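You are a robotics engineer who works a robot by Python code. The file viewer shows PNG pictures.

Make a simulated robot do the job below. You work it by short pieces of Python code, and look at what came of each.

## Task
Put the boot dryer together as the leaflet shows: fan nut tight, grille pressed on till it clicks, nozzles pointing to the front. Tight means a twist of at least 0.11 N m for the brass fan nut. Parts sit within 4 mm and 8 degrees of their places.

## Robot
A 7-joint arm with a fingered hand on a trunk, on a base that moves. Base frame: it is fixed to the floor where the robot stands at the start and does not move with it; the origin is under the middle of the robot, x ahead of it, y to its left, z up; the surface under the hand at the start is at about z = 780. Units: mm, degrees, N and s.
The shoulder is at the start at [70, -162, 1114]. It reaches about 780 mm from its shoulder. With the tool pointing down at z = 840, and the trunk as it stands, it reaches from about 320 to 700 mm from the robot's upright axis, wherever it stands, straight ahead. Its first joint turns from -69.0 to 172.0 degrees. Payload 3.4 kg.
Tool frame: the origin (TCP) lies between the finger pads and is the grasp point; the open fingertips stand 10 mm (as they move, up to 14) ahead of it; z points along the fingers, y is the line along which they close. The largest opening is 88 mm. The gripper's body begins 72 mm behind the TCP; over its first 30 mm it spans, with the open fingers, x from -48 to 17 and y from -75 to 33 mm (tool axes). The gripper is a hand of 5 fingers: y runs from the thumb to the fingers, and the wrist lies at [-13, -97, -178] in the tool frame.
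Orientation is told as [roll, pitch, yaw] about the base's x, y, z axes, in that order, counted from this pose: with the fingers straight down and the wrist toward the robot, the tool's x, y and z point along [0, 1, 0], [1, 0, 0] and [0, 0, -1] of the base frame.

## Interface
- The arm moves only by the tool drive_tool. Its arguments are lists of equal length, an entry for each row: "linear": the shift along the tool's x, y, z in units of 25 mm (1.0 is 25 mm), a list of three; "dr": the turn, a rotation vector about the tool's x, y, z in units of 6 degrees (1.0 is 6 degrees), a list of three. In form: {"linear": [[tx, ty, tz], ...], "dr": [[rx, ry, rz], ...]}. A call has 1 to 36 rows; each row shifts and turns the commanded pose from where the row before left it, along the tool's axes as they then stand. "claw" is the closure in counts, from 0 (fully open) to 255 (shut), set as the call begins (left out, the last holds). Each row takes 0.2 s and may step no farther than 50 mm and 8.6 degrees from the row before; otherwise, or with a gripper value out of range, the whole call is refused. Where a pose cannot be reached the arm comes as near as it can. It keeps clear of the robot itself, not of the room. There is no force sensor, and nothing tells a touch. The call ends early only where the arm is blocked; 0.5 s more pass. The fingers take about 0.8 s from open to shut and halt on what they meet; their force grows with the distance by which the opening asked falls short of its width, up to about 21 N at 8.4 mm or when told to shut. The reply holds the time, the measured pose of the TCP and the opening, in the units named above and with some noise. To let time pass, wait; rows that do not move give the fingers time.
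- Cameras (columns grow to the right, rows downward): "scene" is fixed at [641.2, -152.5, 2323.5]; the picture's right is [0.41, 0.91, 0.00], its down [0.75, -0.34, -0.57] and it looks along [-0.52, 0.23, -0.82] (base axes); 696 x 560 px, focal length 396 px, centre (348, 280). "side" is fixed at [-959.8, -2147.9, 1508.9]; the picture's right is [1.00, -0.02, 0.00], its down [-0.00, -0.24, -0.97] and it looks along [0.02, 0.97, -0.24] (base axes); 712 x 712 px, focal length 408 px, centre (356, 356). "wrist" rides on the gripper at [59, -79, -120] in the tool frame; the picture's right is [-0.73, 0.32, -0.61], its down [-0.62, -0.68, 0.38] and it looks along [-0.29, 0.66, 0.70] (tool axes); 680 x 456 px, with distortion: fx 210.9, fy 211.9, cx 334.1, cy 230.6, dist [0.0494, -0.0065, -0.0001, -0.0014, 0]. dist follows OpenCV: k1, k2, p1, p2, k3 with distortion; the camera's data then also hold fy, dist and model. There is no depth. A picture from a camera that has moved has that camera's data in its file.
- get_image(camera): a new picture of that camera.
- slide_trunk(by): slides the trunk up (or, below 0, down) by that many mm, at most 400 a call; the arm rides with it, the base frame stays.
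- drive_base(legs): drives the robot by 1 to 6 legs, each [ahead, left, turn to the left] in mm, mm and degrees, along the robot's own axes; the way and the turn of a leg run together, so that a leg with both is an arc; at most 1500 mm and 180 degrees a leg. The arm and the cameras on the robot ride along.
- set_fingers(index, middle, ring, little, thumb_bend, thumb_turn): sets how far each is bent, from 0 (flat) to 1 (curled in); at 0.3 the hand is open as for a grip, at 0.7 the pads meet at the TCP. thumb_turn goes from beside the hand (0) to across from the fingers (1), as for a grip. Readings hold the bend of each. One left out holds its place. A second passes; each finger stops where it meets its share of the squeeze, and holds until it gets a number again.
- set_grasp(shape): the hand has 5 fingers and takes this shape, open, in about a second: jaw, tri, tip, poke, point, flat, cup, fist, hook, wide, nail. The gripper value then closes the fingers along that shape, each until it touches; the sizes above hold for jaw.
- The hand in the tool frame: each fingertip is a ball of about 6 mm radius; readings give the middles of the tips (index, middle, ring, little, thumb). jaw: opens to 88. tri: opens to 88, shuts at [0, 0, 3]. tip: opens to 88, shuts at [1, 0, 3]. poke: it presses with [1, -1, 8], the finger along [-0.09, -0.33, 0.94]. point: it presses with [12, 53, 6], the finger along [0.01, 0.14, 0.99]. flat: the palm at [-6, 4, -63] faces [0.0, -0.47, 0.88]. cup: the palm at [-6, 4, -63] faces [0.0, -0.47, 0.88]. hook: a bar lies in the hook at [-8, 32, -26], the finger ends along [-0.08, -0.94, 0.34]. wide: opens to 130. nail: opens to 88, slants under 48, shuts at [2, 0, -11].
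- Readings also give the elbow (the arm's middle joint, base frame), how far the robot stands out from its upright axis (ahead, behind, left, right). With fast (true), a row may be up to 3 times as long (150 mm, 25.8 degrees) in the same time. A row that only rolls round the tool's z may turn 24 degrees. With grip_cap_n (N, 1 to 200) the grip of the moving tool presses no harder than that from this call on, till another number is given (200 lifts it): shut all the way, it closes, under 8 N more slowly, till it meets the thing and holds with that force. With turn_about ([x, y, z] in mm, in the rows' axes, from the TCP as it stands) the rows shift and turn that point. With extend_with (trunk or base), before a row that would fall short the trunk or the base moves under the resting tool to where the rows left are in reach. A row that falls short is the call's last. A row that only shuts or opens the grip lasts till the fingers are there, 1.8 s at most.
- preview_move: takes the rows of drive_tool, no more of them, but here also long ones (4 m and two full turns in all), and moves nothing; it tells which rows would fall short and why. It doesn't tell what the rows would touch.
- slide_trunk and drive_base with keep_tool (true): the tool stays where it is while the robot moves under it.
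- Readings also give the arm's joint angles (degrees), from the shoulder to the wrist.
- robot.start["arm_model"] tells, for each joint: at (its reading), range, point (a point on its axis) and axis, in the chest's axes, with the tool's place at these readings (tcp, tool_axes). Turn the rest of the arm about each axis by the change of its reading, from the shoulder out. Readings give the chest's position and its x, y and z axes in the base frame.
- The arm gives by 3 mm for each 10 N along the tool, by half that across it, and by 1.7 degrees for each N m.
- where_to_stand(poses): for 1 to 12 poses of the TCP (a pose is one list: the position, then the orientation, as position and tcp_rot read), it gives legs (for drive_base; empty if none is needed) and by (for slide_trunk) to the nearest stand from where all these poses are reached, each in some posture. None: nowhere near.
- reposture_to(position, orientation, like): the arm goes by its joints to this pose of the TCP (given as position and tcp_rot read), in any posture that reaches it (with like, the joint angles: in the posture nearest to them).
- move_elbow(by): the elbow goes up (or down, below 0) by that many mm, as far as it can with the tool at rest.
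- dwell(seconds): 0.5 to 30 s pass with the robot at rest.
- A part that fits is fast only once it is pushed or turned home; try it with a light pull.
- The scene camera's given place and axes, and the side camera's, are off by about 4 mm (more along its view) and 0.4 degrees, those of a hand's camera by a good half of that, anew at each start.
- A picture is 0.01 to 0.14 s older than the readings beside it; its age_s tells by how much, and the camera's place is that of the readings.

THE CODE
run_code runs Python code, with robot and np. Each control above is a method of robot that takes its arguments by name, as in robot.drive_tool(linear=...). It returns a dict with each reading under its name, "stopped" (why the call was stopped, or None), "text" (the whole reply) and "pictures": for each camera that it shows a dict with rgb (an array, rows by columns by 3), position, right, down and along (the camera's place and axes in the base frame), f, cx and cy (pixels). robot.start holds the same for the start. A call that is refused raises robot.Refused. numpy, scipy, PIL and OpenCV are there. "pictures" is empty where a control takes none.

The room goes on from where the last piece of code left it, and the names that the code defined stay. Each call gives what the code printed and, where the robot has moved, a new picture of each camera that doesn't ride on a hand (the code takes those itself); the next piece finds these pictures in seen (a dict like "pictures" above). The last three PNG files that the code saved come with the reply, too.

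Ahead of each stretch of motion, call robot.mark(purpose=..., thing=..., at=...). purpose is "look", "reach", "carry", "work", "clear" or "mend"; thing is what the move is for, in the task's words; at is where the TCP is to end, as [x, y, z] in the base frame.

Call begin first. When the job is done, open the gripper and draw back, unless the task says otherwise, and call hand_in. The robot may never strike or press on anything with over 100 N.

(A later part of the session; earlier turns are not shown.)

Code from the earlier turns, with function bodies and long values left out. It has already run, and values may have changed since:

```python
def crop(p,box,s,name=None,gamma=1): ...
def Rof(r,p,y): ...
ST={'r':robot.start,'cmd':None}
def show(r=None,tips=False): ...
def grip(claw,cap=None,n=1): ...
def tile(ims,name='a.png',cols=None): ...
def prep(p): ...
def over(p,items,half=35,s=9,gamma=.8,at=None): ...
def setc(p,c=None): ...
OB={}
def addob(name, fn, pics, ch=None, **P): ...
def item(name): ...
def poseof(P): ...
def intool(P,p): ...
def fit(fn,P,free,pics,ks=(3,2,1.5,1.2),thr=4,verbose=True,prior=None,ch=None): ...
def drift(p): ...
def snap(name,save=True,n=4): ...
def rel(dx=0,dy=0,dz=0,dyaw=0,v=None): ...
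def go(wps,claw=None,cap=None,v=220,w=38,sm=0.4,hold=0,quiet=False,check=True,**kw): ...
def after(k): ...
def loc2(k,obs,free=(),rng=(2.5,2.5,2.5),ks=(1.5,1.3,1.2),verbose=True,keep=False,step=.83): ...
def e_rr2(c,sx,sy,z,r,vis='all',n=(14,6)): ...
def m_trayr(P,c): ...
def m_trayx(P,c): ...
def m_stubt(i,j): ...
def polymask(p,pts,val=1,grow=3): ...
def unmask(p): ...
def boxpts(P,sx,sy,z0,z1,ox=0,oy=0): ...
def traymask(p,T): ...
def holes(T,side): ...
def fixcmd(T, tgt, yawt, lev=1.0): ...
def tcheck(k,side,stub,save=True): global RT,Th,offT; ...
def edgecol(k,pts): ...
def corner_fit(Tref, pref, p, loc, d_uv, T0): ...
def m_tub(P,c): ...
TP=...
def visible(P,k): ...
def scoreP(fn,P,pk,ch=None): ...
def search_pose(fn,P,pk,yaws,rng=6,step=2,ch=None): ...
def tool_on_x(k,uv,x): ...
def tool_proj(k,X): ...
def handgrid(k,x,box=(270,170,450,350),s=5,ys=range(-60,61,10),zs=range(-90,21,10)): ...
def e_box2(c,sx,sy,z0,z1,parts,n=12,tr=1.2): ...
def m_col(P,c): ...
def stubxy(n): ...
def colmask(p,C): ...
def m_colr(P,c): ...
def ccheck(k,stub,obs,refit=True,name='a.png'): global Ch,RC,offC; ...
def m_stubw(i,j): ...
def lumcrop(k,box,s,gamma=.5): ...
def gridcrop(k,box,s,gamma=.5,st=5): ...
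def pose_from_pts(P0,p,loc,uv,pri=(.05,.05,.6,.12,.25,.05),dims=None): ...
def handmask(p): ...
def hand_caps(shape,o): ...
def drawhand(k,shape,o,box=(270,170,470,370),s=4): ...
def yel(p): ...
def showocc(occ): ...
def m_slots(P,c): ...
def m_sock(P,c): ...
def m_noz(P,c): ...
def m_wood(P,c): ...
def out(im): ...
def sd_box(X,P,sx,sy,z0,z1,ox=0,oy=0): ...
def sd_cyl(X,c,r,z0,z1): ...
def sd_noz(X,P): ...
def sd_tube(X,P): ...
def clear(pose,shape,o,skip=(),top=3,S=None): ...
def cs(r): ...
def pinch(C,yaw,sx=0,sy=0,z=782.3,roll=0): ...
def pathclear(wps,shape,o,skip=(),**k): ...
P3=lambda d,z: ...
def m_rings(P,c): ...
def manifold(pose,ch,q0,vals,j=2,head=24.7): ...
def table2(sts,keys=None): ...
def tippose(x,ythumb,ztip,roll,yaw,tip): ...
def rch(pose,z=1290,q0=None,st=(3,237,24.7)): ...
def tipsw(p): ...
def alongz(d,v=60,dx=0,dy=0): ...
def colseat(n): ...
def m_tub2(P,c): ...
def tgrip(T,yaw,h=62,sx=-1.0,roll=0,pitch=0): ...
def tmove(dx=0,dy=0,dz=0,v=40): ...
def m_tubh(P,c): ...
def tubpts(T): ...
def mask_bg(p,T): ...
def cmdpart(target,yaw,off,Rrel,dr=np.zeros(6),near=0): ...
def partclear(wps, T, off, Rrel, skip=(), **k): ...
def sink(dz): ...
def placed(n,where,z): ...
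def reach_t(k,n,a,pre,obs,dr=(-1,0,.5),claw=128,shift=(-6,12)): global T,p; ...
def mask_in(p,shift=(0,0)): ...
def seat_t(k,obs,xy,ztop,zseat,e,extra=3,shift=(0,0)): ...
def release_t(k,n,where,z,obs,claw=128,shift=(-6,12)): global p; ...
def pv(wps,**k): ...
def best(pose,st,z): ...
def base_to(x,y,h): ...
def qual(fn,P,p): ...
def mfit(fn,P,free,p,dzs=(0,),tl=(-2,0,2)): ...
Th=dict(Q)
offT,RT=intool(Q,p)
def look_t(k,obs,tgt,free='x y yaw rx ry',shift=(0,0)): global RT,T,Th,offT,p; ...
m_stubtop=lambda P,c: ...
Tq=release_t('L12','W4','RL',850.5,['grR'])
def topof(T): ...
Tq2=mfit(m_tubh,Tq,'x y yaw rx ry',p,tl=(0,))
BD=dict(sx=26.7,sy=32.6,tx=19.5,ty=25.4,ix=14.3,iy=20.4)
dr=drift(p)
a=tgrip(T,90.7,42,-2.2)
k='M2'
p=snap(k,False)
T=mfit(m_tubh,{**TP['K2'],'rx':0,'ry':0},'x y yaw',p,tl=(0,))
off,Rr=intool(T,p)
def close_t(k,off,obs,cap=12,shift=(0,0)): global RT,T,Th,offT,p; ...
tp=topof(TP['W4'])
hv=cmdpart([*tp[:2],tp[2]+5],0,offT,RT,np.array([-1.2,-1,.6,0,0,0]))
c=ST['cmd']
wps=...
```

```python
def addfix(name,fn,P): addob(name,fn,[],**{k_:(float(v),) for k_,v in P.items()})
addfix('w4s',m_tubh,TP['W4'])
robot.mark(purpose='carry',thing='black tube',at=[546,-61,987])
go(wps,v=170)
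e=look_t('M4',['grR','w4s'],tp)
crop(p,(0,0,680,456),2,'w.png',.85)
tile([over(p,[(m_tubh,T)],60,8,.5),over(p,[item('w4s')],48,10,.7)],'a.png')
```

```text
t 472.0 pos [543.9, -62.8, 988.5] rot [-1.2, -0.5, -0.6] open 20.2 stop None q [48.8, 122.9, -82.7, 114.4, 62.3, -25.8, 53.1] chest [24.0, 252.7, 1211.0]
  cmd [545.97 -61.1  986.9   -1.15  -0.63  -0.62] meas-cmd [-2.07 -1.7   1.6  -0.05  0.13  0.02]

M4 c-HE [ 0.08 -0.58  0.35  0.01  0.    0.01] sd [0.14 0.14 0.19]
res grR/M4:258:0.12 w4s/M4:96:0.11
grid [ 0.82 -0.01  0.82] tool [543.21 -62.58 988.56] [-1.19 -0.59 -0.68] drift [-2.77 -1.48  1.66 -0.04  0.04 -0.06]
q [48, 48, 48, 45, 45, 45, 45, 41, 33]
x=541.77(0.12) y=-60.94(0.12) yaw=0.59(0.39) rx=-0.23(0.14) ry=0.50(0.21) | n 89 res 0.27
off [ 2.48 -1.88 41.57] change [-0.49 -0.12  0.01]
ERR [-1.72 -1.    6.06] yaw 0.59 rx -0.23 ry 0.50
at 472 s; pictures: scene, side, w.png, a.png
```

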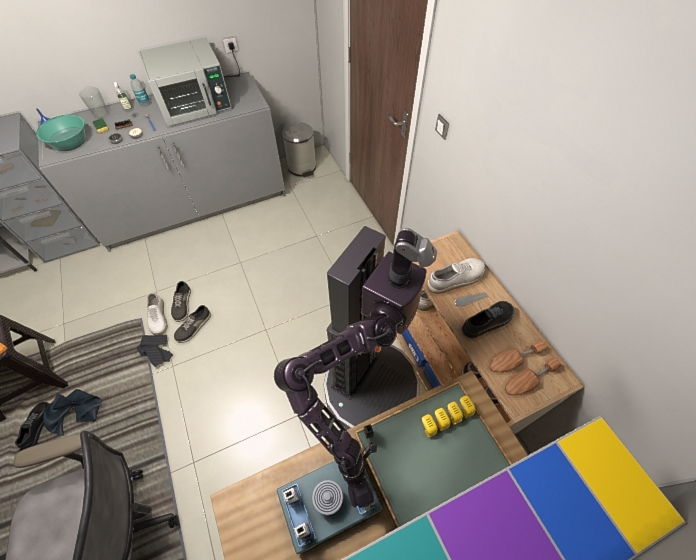

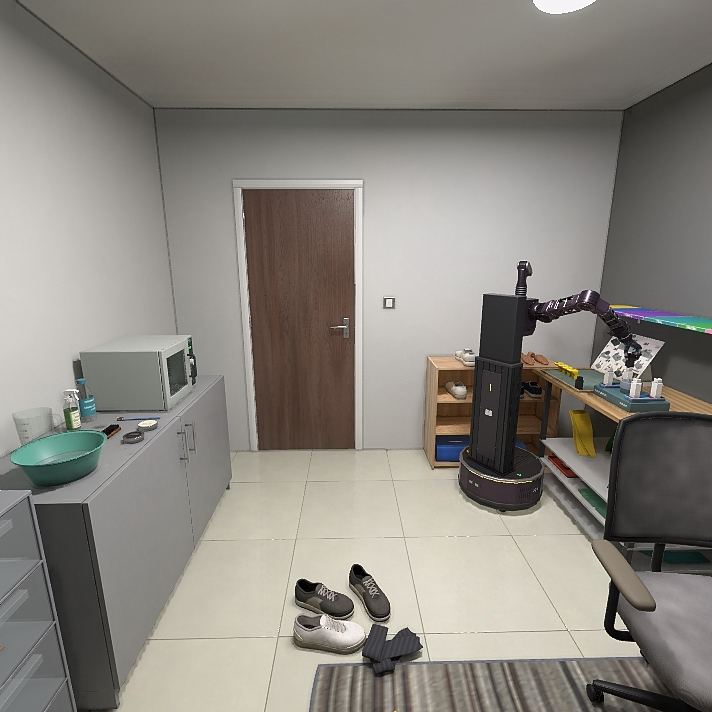

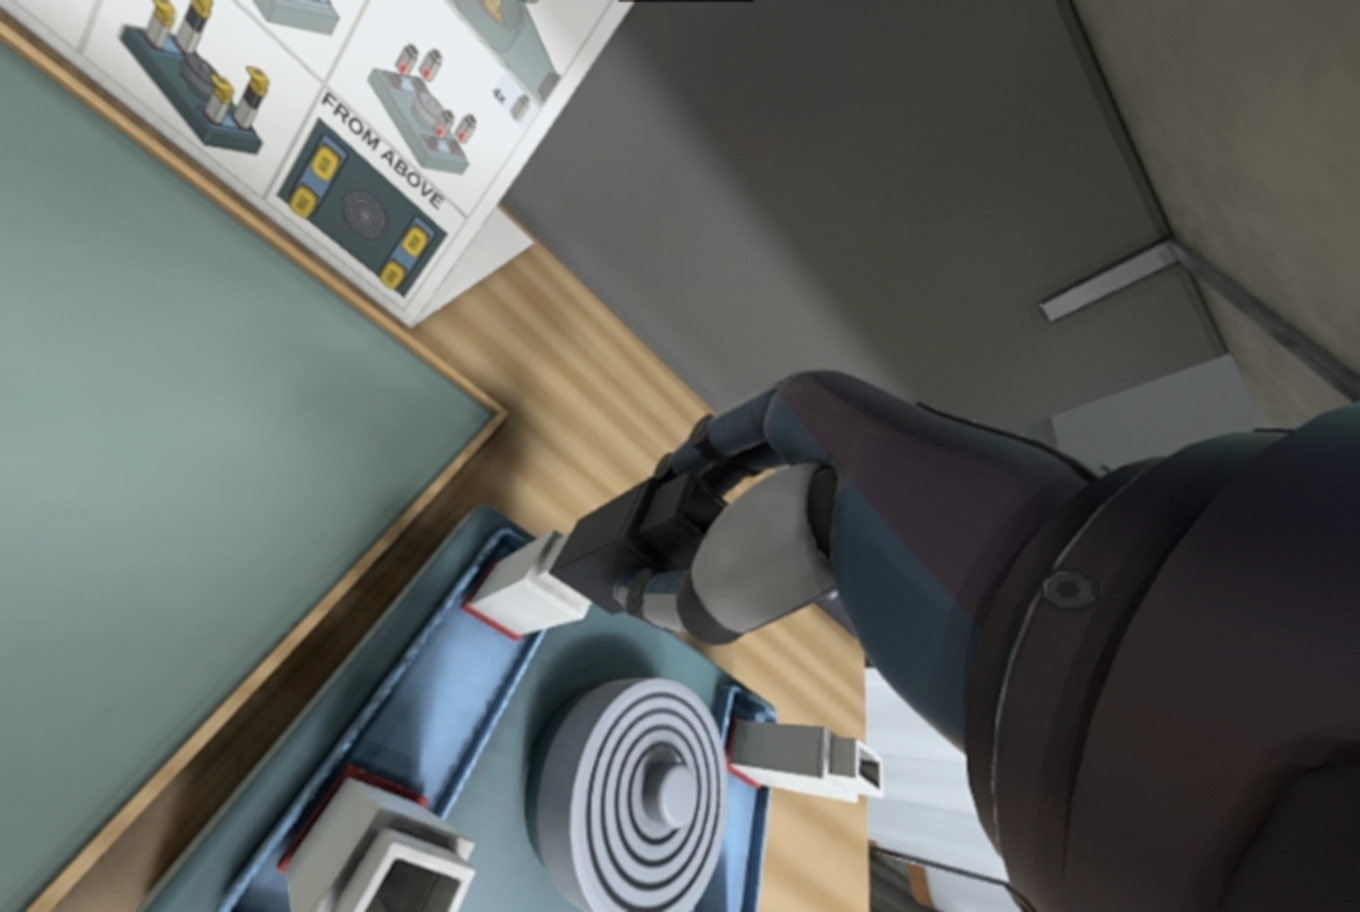

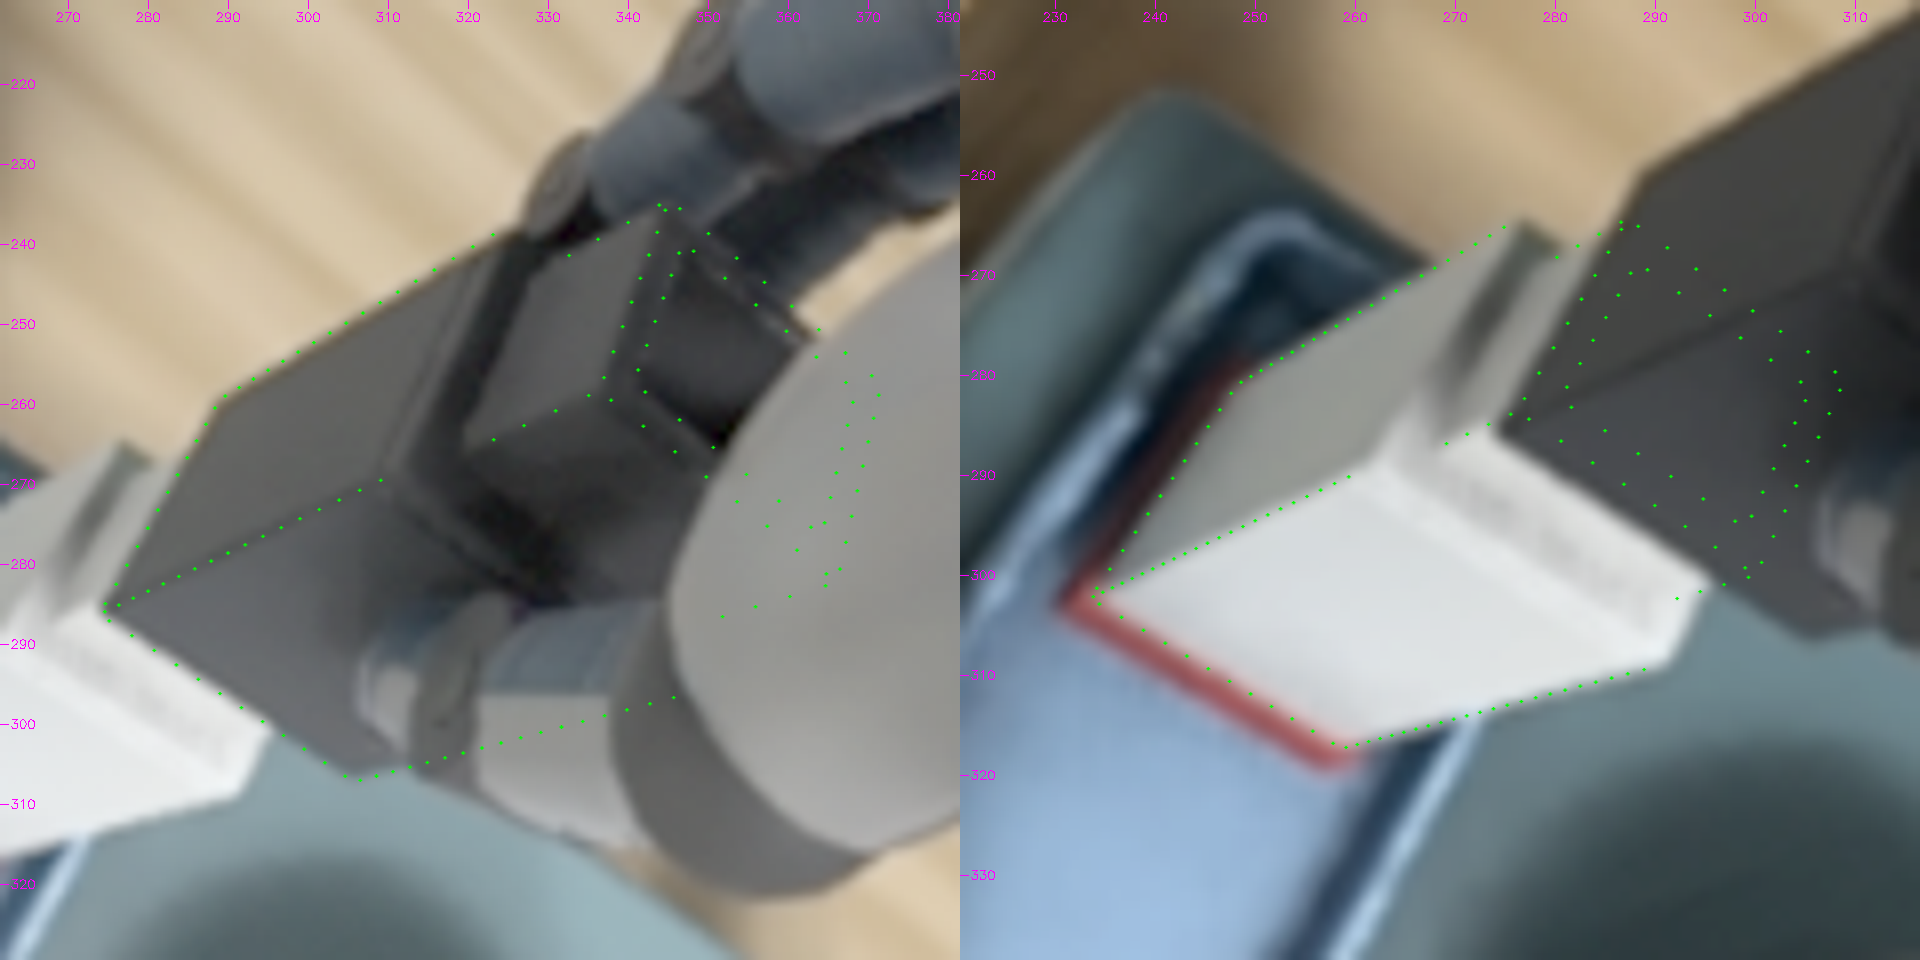

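```python
tg=tp+[.2,0,0]
c=fixcmd(T,[*tg[:2],tg[2]+3.5],0,lev=.6);print(c-ST['cmd'])
go([(*c,40)],hold=1)
e=look_t('M5',['grR','w4s'],tg)
if max(abs(e[0]),abs(e[1]))<.65: e=seat_t('M6',['grR','w4s'],tg[:2],tg[2],TP['W4']['z']+73.5,e)
```

```text
[ 1.68  0.88 -2.56  0.14 -0.3  -0.59]
t 472.9 pos [547.3, -62.3, 984.5] rot [-1.1, -0.6, -1.0] open 20.2 stop None q [49.2, 122.1, -83.0, 114.0, 61.3, -26.3, 54.2] chest [24.1, 252.7, 1211.0]
  cmd [547.66 -60.22 984.34  -1.01  -0.92  -1.21] meas-cmd [-0.36 -2.08  0.16 -0.09  0.32  0.21]

M5 c-HE [-0.15 -0.99 -0.45  0.03 -0.01  0.01] sd [0.14 0.14 0.19]
res grR/M5:253:0.13 w4s/M5:95:0.12
grid [ 0.82 -0.01 -0.84] tool [545.6  -62.27 985.61] [-1.1  -0.64 -1.17] drift [-2.05 -2.05  1.28 -0.09  0.28  0.04]
q [49, 49, 49, 49, 48, 48, 48, 48, 42]
x=544.23(0.12) y=-60.53(0.11) yaw=-0.16(0.38) rx=-0.14(0.13) ry=0.40(0.20) | n 90 res 0.26
off [ 2.51 -1.87 41.57] change [ 0.03  0.01 -0.  ]
ERR [ 0.54 -0.59  3.12] yaw -0.16 rx -0.14 ry 0.40
t 473.7 pos [546.6, -60.7, 975.5] rot [-1.1, -0.6, -1.0] open 20.6 stop None q [49.7, 122.3, -82.8, 114.1, 62.3, -26.9, 53.2] chest [23.7, 253.2, 1199.6]
  cmd [547.66 -60.22 975.22  -1.01  -0.92  -1.21] meas-cmd [-1.06 -0.48  0.28 -0.09  0.32  0.21]

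M6a c-HE [-0.54 -0.98 -0.1   0.04  0.   -0.06] sd [0.14 0.14 0.19]
res grR/M6a:245:0.13 w4s/M6a:89:0.24
grid [ 0.82  0.82 -0.01] tool [545.8  -61.59 976.88] [-1.07 -0.61 -1.07] drift [-1.85 -1.38  1.66 -0.06  0.32  0.14]
q [45, 45, 45, 45, 45, 45, 45, 40, 29]
x=544.47(0.14) y=-60.56(0.13) yaw=-1.50(0.34) rx=-1.22(0.14) ry=-0.02(0.23) | n 89 res 0.26
off [ 1.79 -1.79 41.59] change [-0.72  0.08  0.01]
ERR [ 0.77 -0.61 -5.62] yaw -1.50 rx -1.22 ry -0.02
t 474.6 pos [547.3, -61.1, 966.3] rot [-1.1, -1.0, -1.0] open 21.2 stop None q [50.0, 122.5, -82.7, 114.1, 62.3, -26.8, 53.2] chest [22.6, 253.6, 1185.3]
  cmd [547.66 -60.22 960.24  -1.01  -0.92  -1.21] meas-cmd [-0.36 -0.88  6.06 -0.09 -0.08  0.21]

M6b c-HE [ 0.09 -0.97  0.98  0.03 -0.   -0.06] sd [0.14 0.13 0.19]
res grR/M6b:232:0.17 w4s/M6b:90:0.28
grid [ 0.82 -0.01  0.82] tool [545.58 -61.61 965.24] [-1.02 -1.04 -1.1 ] drift [-2.08 -1.39  5.   -0.01 -0.12  0.11]
q [55, 54, 53, 53, 47, 47, 47, 47, 43]
x=548.25(0.21) y=-62.50(0.14) z=914.14(0.55) yaw=0.71(0.17) rx=0.85(0.14) ry=1.93(0.29) | n 86 res 0.11
off [ 0.07  1.76 51.15] change [-1.72  3.56  9.56]
ERR [ 4.56 -2.55 -9.13] yaw 0.71 rx 0.85 ry 1.93
at 475 s; pictures: scene, side, a.png
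```

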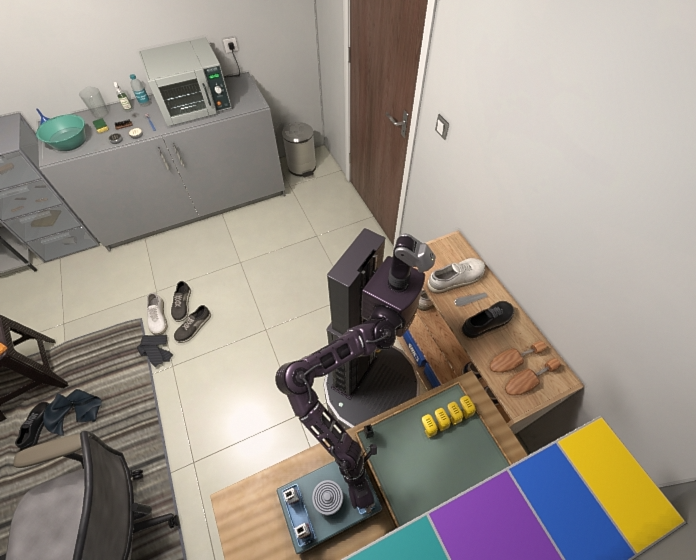

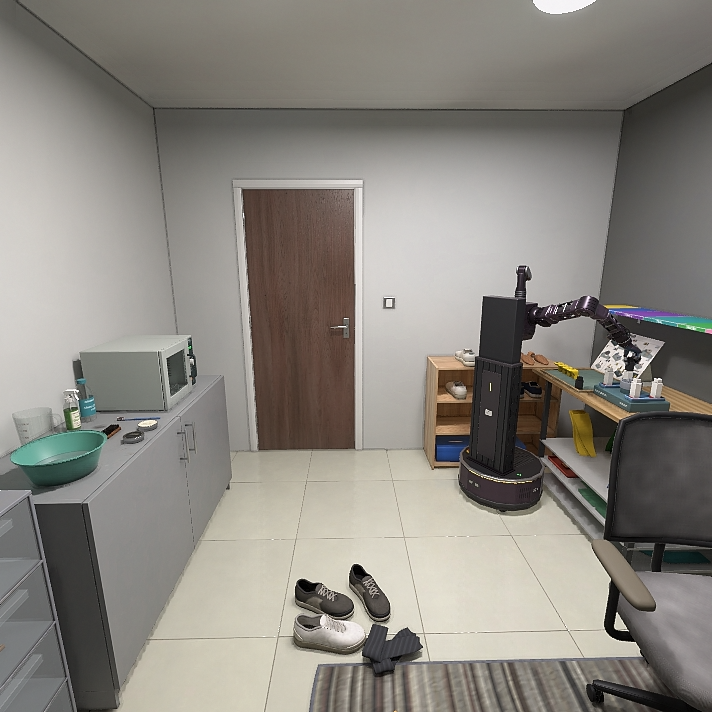

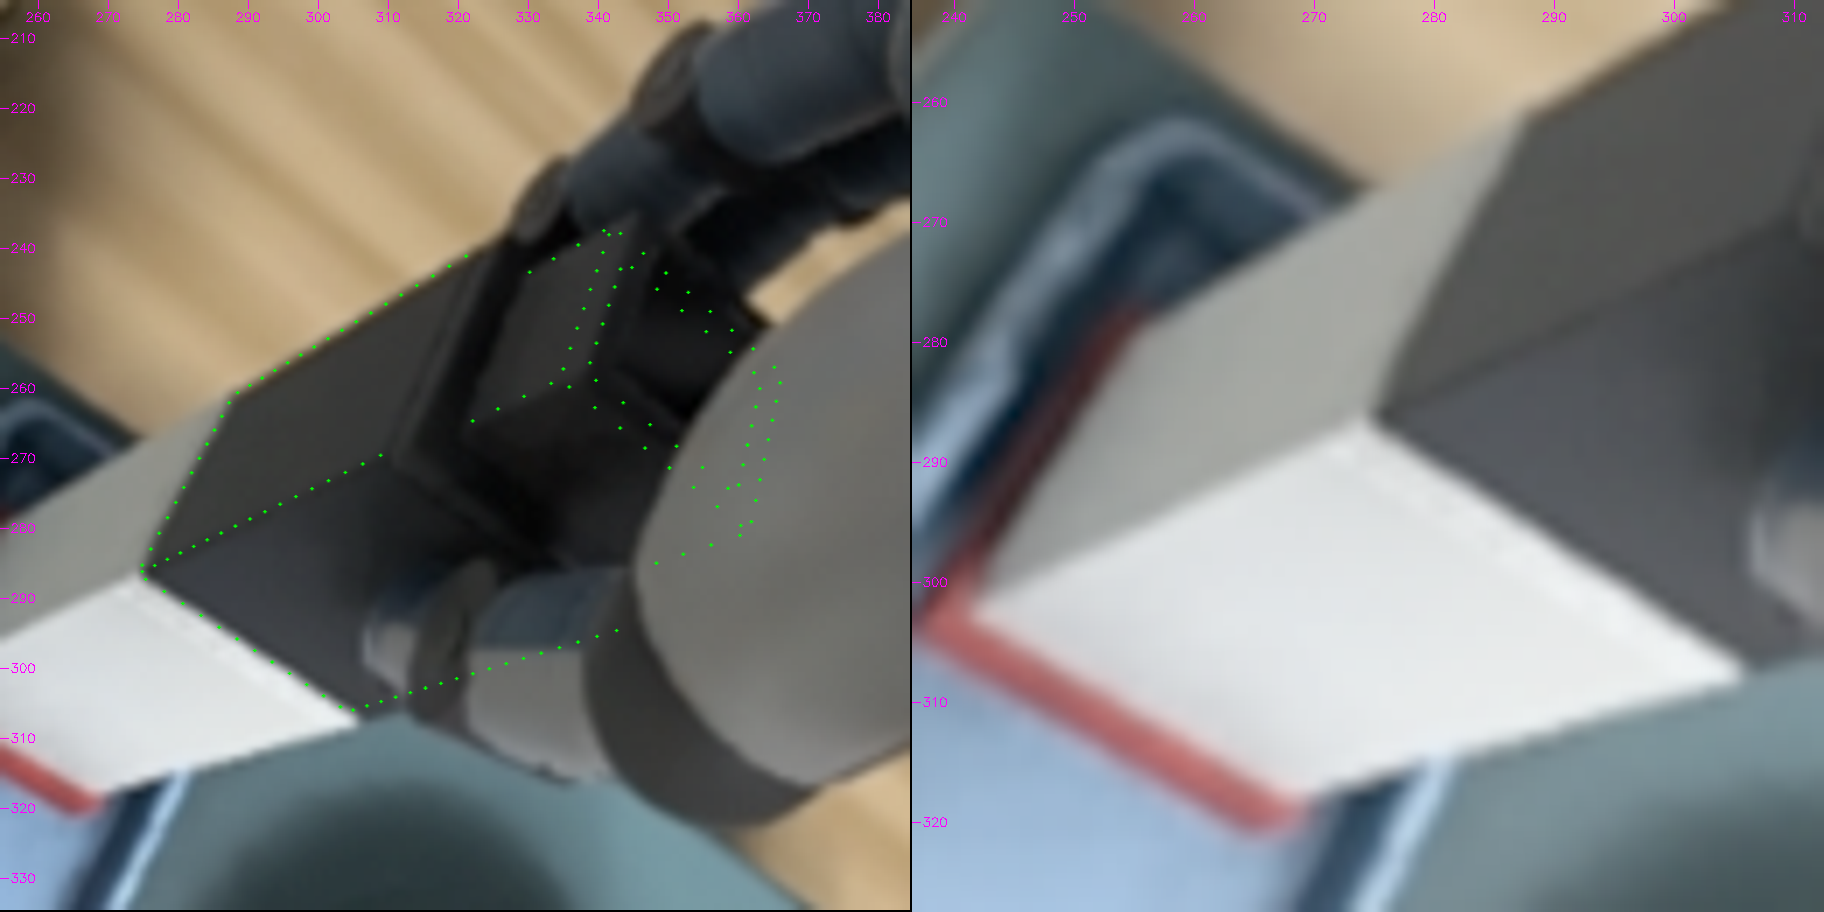

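```python
robot.mark(purpose='clear',thing='black tube',at=[547,-60,1010])
grip(128,n=2)
go([rel(0,0,50,0,130)],quiet=True)
k='M7';p=snap(k);p['gam']=.6;prep(p);
K0={**TP['K2'],'x':544.0,'y':-60.3,'z':TP['W4']['z']+74,'yaw':0,'rx':0,'ry':0};mask_bg(p,K0);loc2(k,['grR','w4s']);unmask(p)
Kq=mfit(m_tubh,K0,'x y z yaw',p,tl=(0,),dzs=(-1,0,1));TP['K2']=Kq;print(topof(Kq),stubxy('RL'))
Kq2=mfit(m_tubh,K0,'x y yaw rx ry',p,tl=(0,));print(topof(Kq2))
W1q=mfit(m_tubh,TP['W1'],'x y yaw',p,tl=(0,));W3q=mfit(m_tubh,TP['W3'],'x y z yaw',p,tl=(0,))
tile([over(p,[(m_tubh,Kq)],55,8,.5),over(p,[(m_tubh,W3q)],55,8)],'a.png')
```

```text
t 476.3 pos [546.7, -60.2, 961.1] rot [-1.0, -0.8, -1.2] open 44.1 stop None q [50.3, 122.2, -83.3, 114.2, 61.5, -26.9, 53.7] chest [24.0, 253.7, 1186.6]
  cmd [547.66 -60.22 960.24  -1.01  -0.92  -1.21] meas-cmd [-0.96  0.02  0.86  0.01  0.12  0.01]
  tips [[7.4, 28.9, 4.2], [-7.5, 27.7, 2.3], [-20.6, -6.0, -46.6], [-29.9, -7.2, -51.3], [-0.8, -28.5, 2.9]] bend [0.5, 0.5, 0.95, 0.96, 0.49, 1.0]

M7 c-HE [-0.29 -0.27  0.35  0.03 -0.01 -0.06] sd [0.17 0.16 0.21]
res grR/M7:269:0.19 w4s/M7:91:0.27
grid [-0.01  0.82  0.82] tool [ 545.39  -61.53 1010.49] [-1.02 -0.8  -1.17] drift [-2.27 -1.31  0.25 -0.01  0.12  0.04]
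q [80, 80, 80]
x=543.84(0.19) y=-60.37(0.16) z=923.84(0.37) yaw=0.59(0.34) | n 132 res 0.26
[543.84 -60.37 994.84] [544.06 -60.25]
q [80]
x=543.82(0.12) y=-60.33(0.14) yaw=0.60(0.34) rx=0.08(0.16) ry=0.09(0.16) | n 133 res 0.27
[543.93 -60.44 994.76]
q [46]
x=440.21(0.08) y=-59.28(0.11) yaw=-0.18(0.33) | n 102 res 0.36
q [92]
x=543.59(0.28) y=-270.26(1.07) z=850.40(0.79) yaw=-1.12(0.29) | n 153 res 0.28
at 478 s; pictures: scene, side, w.png, a.png
```

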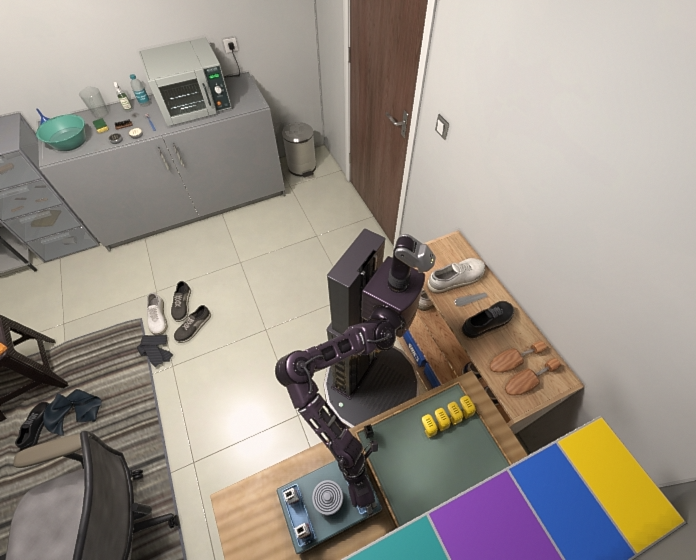

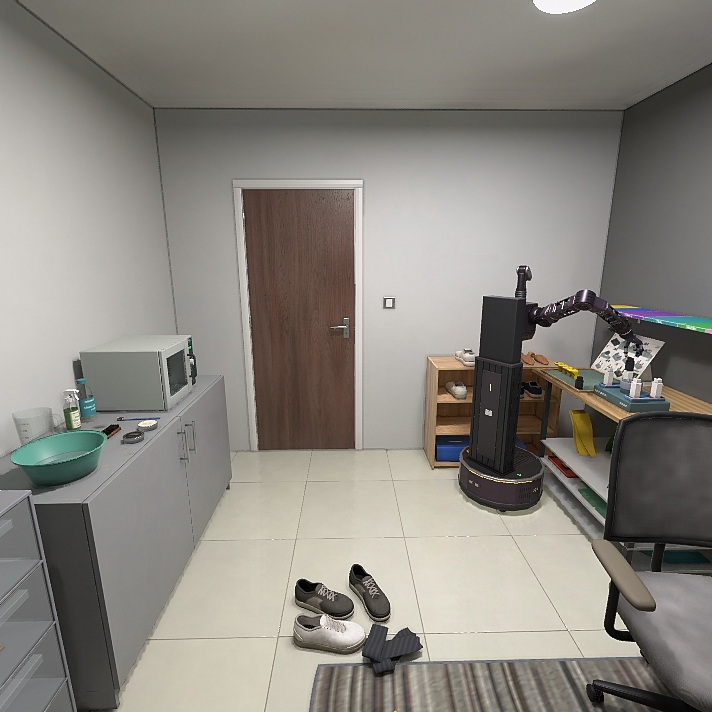

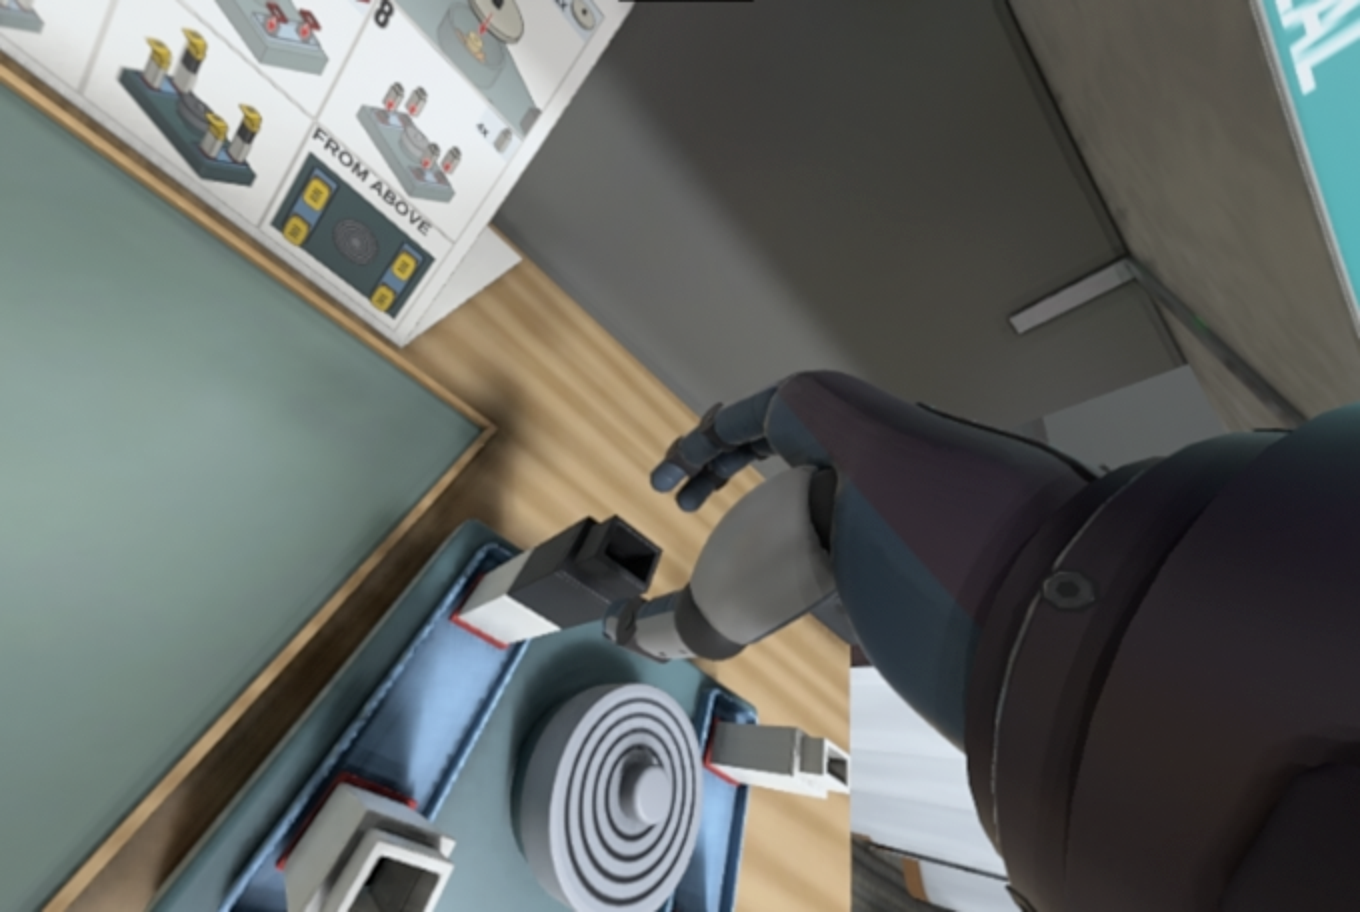

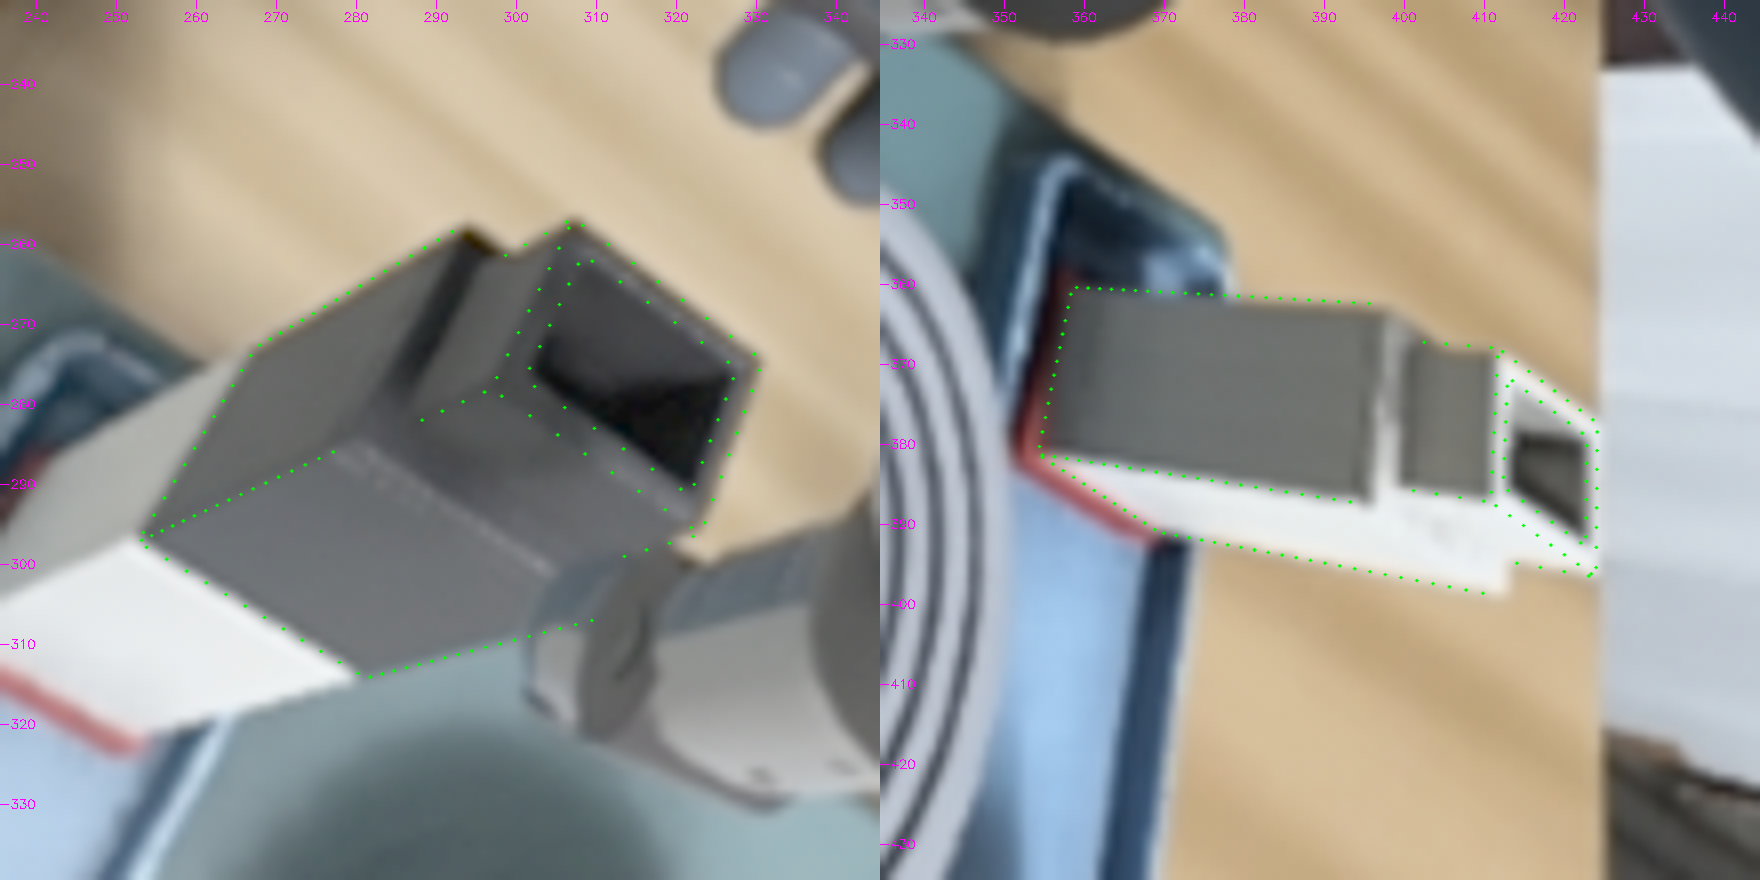

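```python
TP['W1'].update(x=440.0,y=-59.6);TP['W3'].update(x=543.4,y=-270.1);TP['W2'].update(x=439.9,y=-269.7)
a=tgrip(TP['K1'],83.6,42,-2.2);print(cs(clear(a,'tri',44)));dr=np.array([-1.8,-1,.8,0,0,0])
for pre in ([(505,5,1008,0,0,25),(385,52,930,0,0,76)],[(520,10,1005,0,0,35),(420,55,930,0,0,80)]):
    wps=pre+[(*(a-dr+[3,0,62,0,0,0]),130),(*(a-dr+[0,0,42,0,0,0]),90)]
    print(pv(wps),pv(wps+[tuple(a)]));pathclear(wps+[tuple(a)],'tri',44)
print(best(a,(22,257,33.5),1186))
```

```text
K1 5.0 @(-22, 7, -28) | wood 29.8 @(0, -28, 2) | base 49.2 @(0, -37, -14)
every row is in reach every row is in reach
  K1 5.0 hand@[-22.   7. -28.] pose [353.  52. 830.   0.   0.  84.]
  K2 9.5 hand@[-9. 28.  3.] pose [ 532.  -37. 1009.   -1.   -1.    8.]
  W1 52.5 hand@[  0. -32.  -4.] pose [444.  29. 968.   0.   0.  51.]
every row is in reach every row is in reach
  K1 5.0 hand@[-22.   7. -28.] pose [353.  52. 830.   0.   0.  84.]
  K2 12.8 hand@[  0. -28.   2.] pose [ 547.  -59. 1010.   -1.   -1.   -1.]
  W1 50.5 hand@[  0. -37. -14.] pose [447.  43. 950.   0.   0.  68.]
    m22(4) q4 122 ez 1247
at 478 s; pictures: scene, side
```

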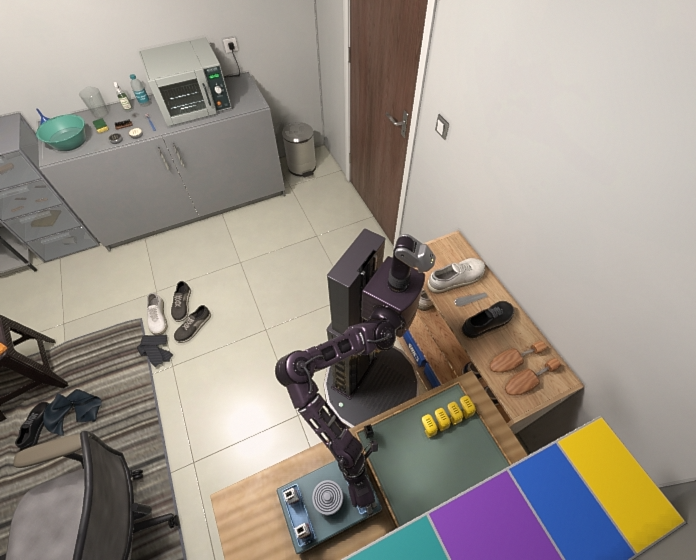

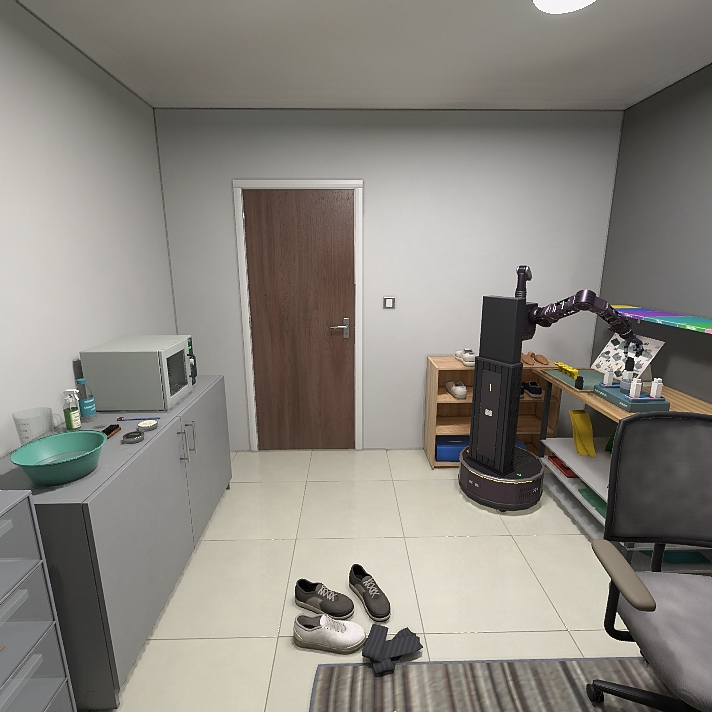

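```python
robot.mark(purpose='reach',thing='black tube',at=[float(v) for v in a[:3]])
wps=[(522,10,1012,0,0,30),(420,55,935,0,0,78),(*(a-dr+[3,0,62,0,0,0]),130),(*(a-dr+[0,0,42,0,0,0]),90)]
go(wps)
k='N1';p=snap(k);p['gam']=.6;addfix('k1',m_tubh,TP['K1']);loc2(k,['k1','n1','n2'],rng=(4,4,2),step=1.0)
T=fit(m_tubh,TP['K1'],'x y yaw',[p]);tile([over(p,[(m_tubh,T)],50,9,.5)],'a.png');print(ST['r']['elbow'])
```

```text
t 481.4 pos [353.1, 53.8, 871.5] rot [0.0, -0.1, 83.3] open 44.1 stop None q [76.4, 126.6, -119.0, 127.9, 116.4, -35.1, -79.0] chest [23.5, 253.7, 1186.6]
  cmd [354.65  53.49 870.72   0.     0.    83.6 ] meas-cmd [-1.55  0.31  0.78  0.   -0.1  -0.3 ]

N1 c-HE [-0.83 -0.19  1.11  0.09 -0.   -0.03] sd [0.14 0.16 0.27]
res k1/N1:131:0.31 n1/N1:72:0.33 n2/N1:71:0.36
grid [-1.  0.  2.] tool [353.27  53.7  870.63] [-0.02 -0.02 83.27] drift [-1.39  0.21 -0.09 -0.02 -0.02 -0.33]
x=350.64(0.08) y=52.70(0.07) yaw=82.83(0.28) | n 132 res 0.27
[176.8, -151.2, 1210.5]
at 481 s; pictures: scene, side, w.png, a.png
```

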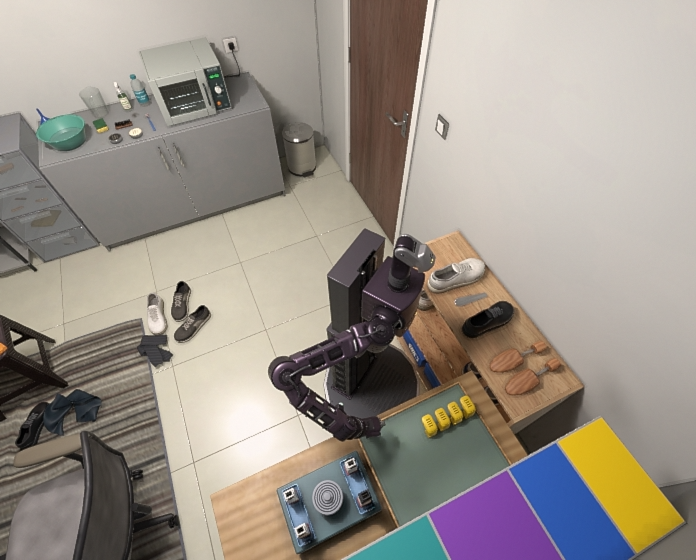

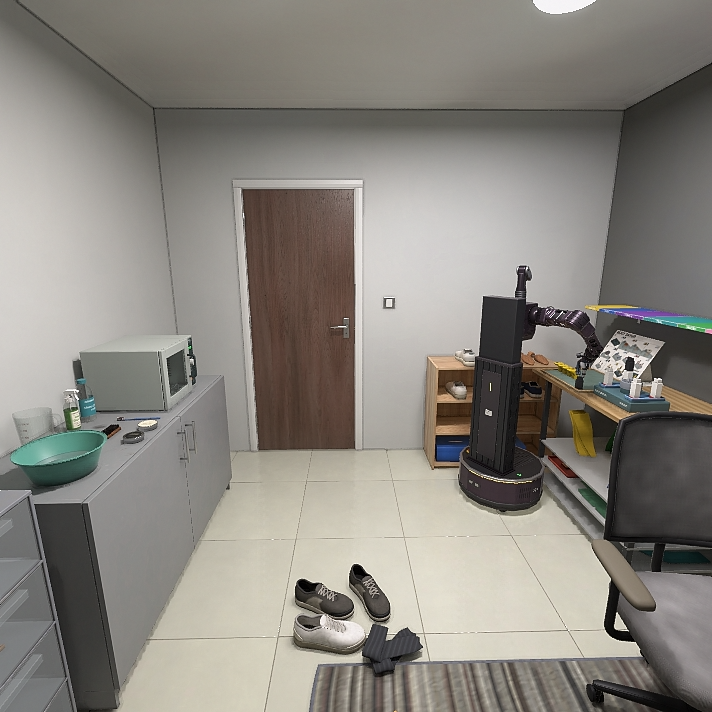

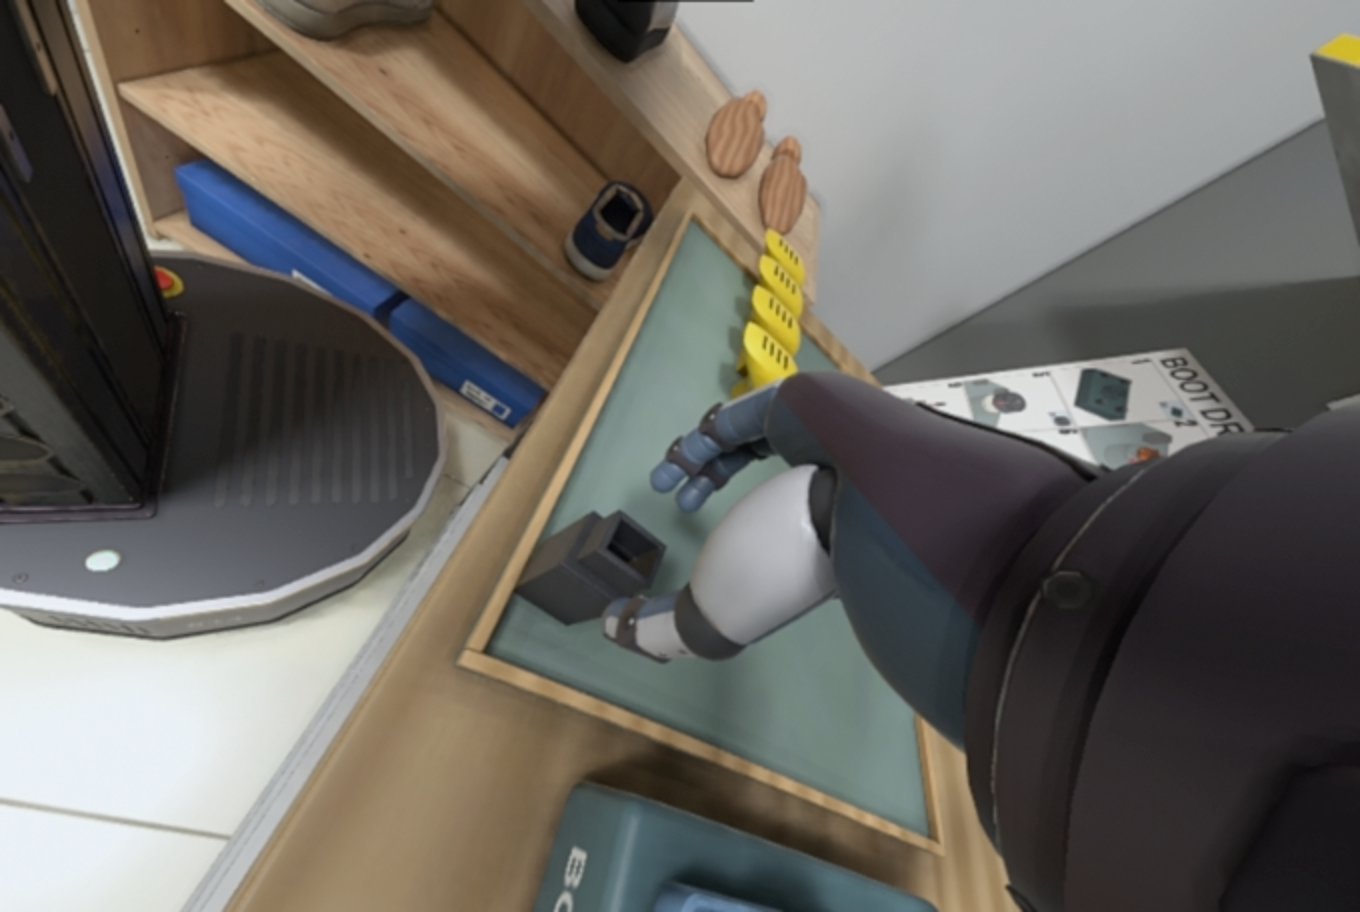

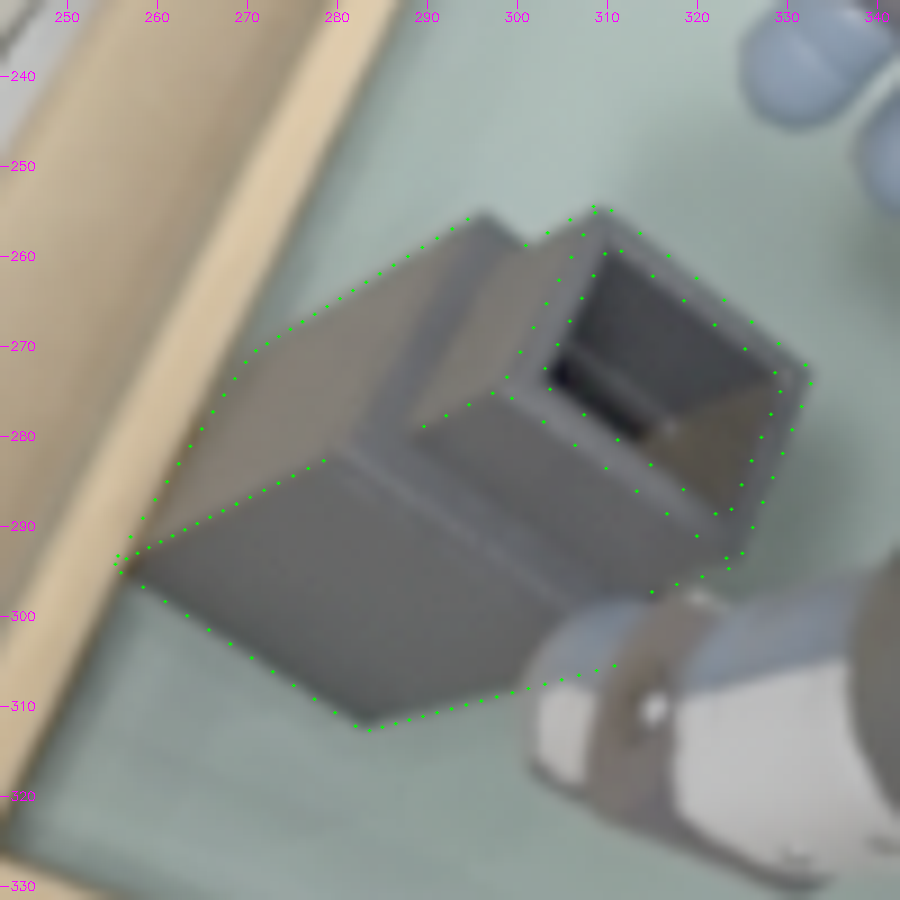

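```python
import inspect
dr=drift(p);a=tgrip(T,83.3,42,-2.2);a[:3]+=Rof(0,0,83.3)@[0,.7,0]-dr[:3];print(a,dr)
robot.mark(purpose='reach',thing='black tube',at=[float(v) for v in a[:3]])
go([(*(a+[0,0,22,0,0,0]),70),(*a,70)]);show(tips=True)
p=snap('N2');p['gam']=.6
print([k for k in OB.keys()])
mask_in(p,(-6,12))
```

```text
[354.3   52.93 829.61   0.     0.    83.3 ] [-1.39  0.21 -0.09 -0.02 -0.02 -0.33]
t 482.8 pos [354.4, 53.3, 829.9] rot [0.0, -0.1, 83.3] open 44.1 stop None q [81.3, 122.1, -129.8, 122.5, 116.8, -30.1, -83.8] chest [23.5, 253.8, 1186.6]
  cmd [354.3   52.93 829.61   0.     0.    83.3 ] meas-cmd [ 0.1   0.37  0.29  0.   -0.1   0.  ]
t 482.8 pos [354.4, 53.3, 829.9] rot [0.0, -0.1, 83.3] open 44.1 stop None q [81.3, 122.1, -129.8, 122.5, 116.8, -30.1, -83.8] chest [23.5, 253.8, 1186.6]
  cmd [354.3   52.93 829.61   0.     0.    83.3 ] meas-cmd [ 0.1   0.37  0.29  0.   -0.1   0.  ]
  tips [[7.4, 28.9, 4.2], [-7.5, 27.7, 2.3], [-21.0, -6.5, -46.6], [-29.9, -7.2, -51.3], [-0.8, -28.5, 2.9]] bend [0.5, 0.5, 0.95, 0.96, 0.49, 1.0]
['cB', 'cA', 'cC', 'cD', 't1', 't2', 'fan', 'sFL', 'sRL', 'sFR', 'sRR', 'base', 'rim', 'fanB', 'nut', 'nutB', 'sFL0', 'sRL0', 'sFR0', 'sRR0', 'base0', 'rim0', 'sFLc', 'sRLc', 'sFRc', 'sRRc', 'gr', 'filt0', 'grD', 'stFL', 'stRL', 'stFR', 'stRR', 'w3', 'swFL', 'swRL', 'swFR', 'swRR', 'w2', 'n1', 'n2', 'n3', 'n4', 'grR', 'k1', 'w4', 'k2', 'w4s']
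at 483 s; pictures: scene, side, w.png
```

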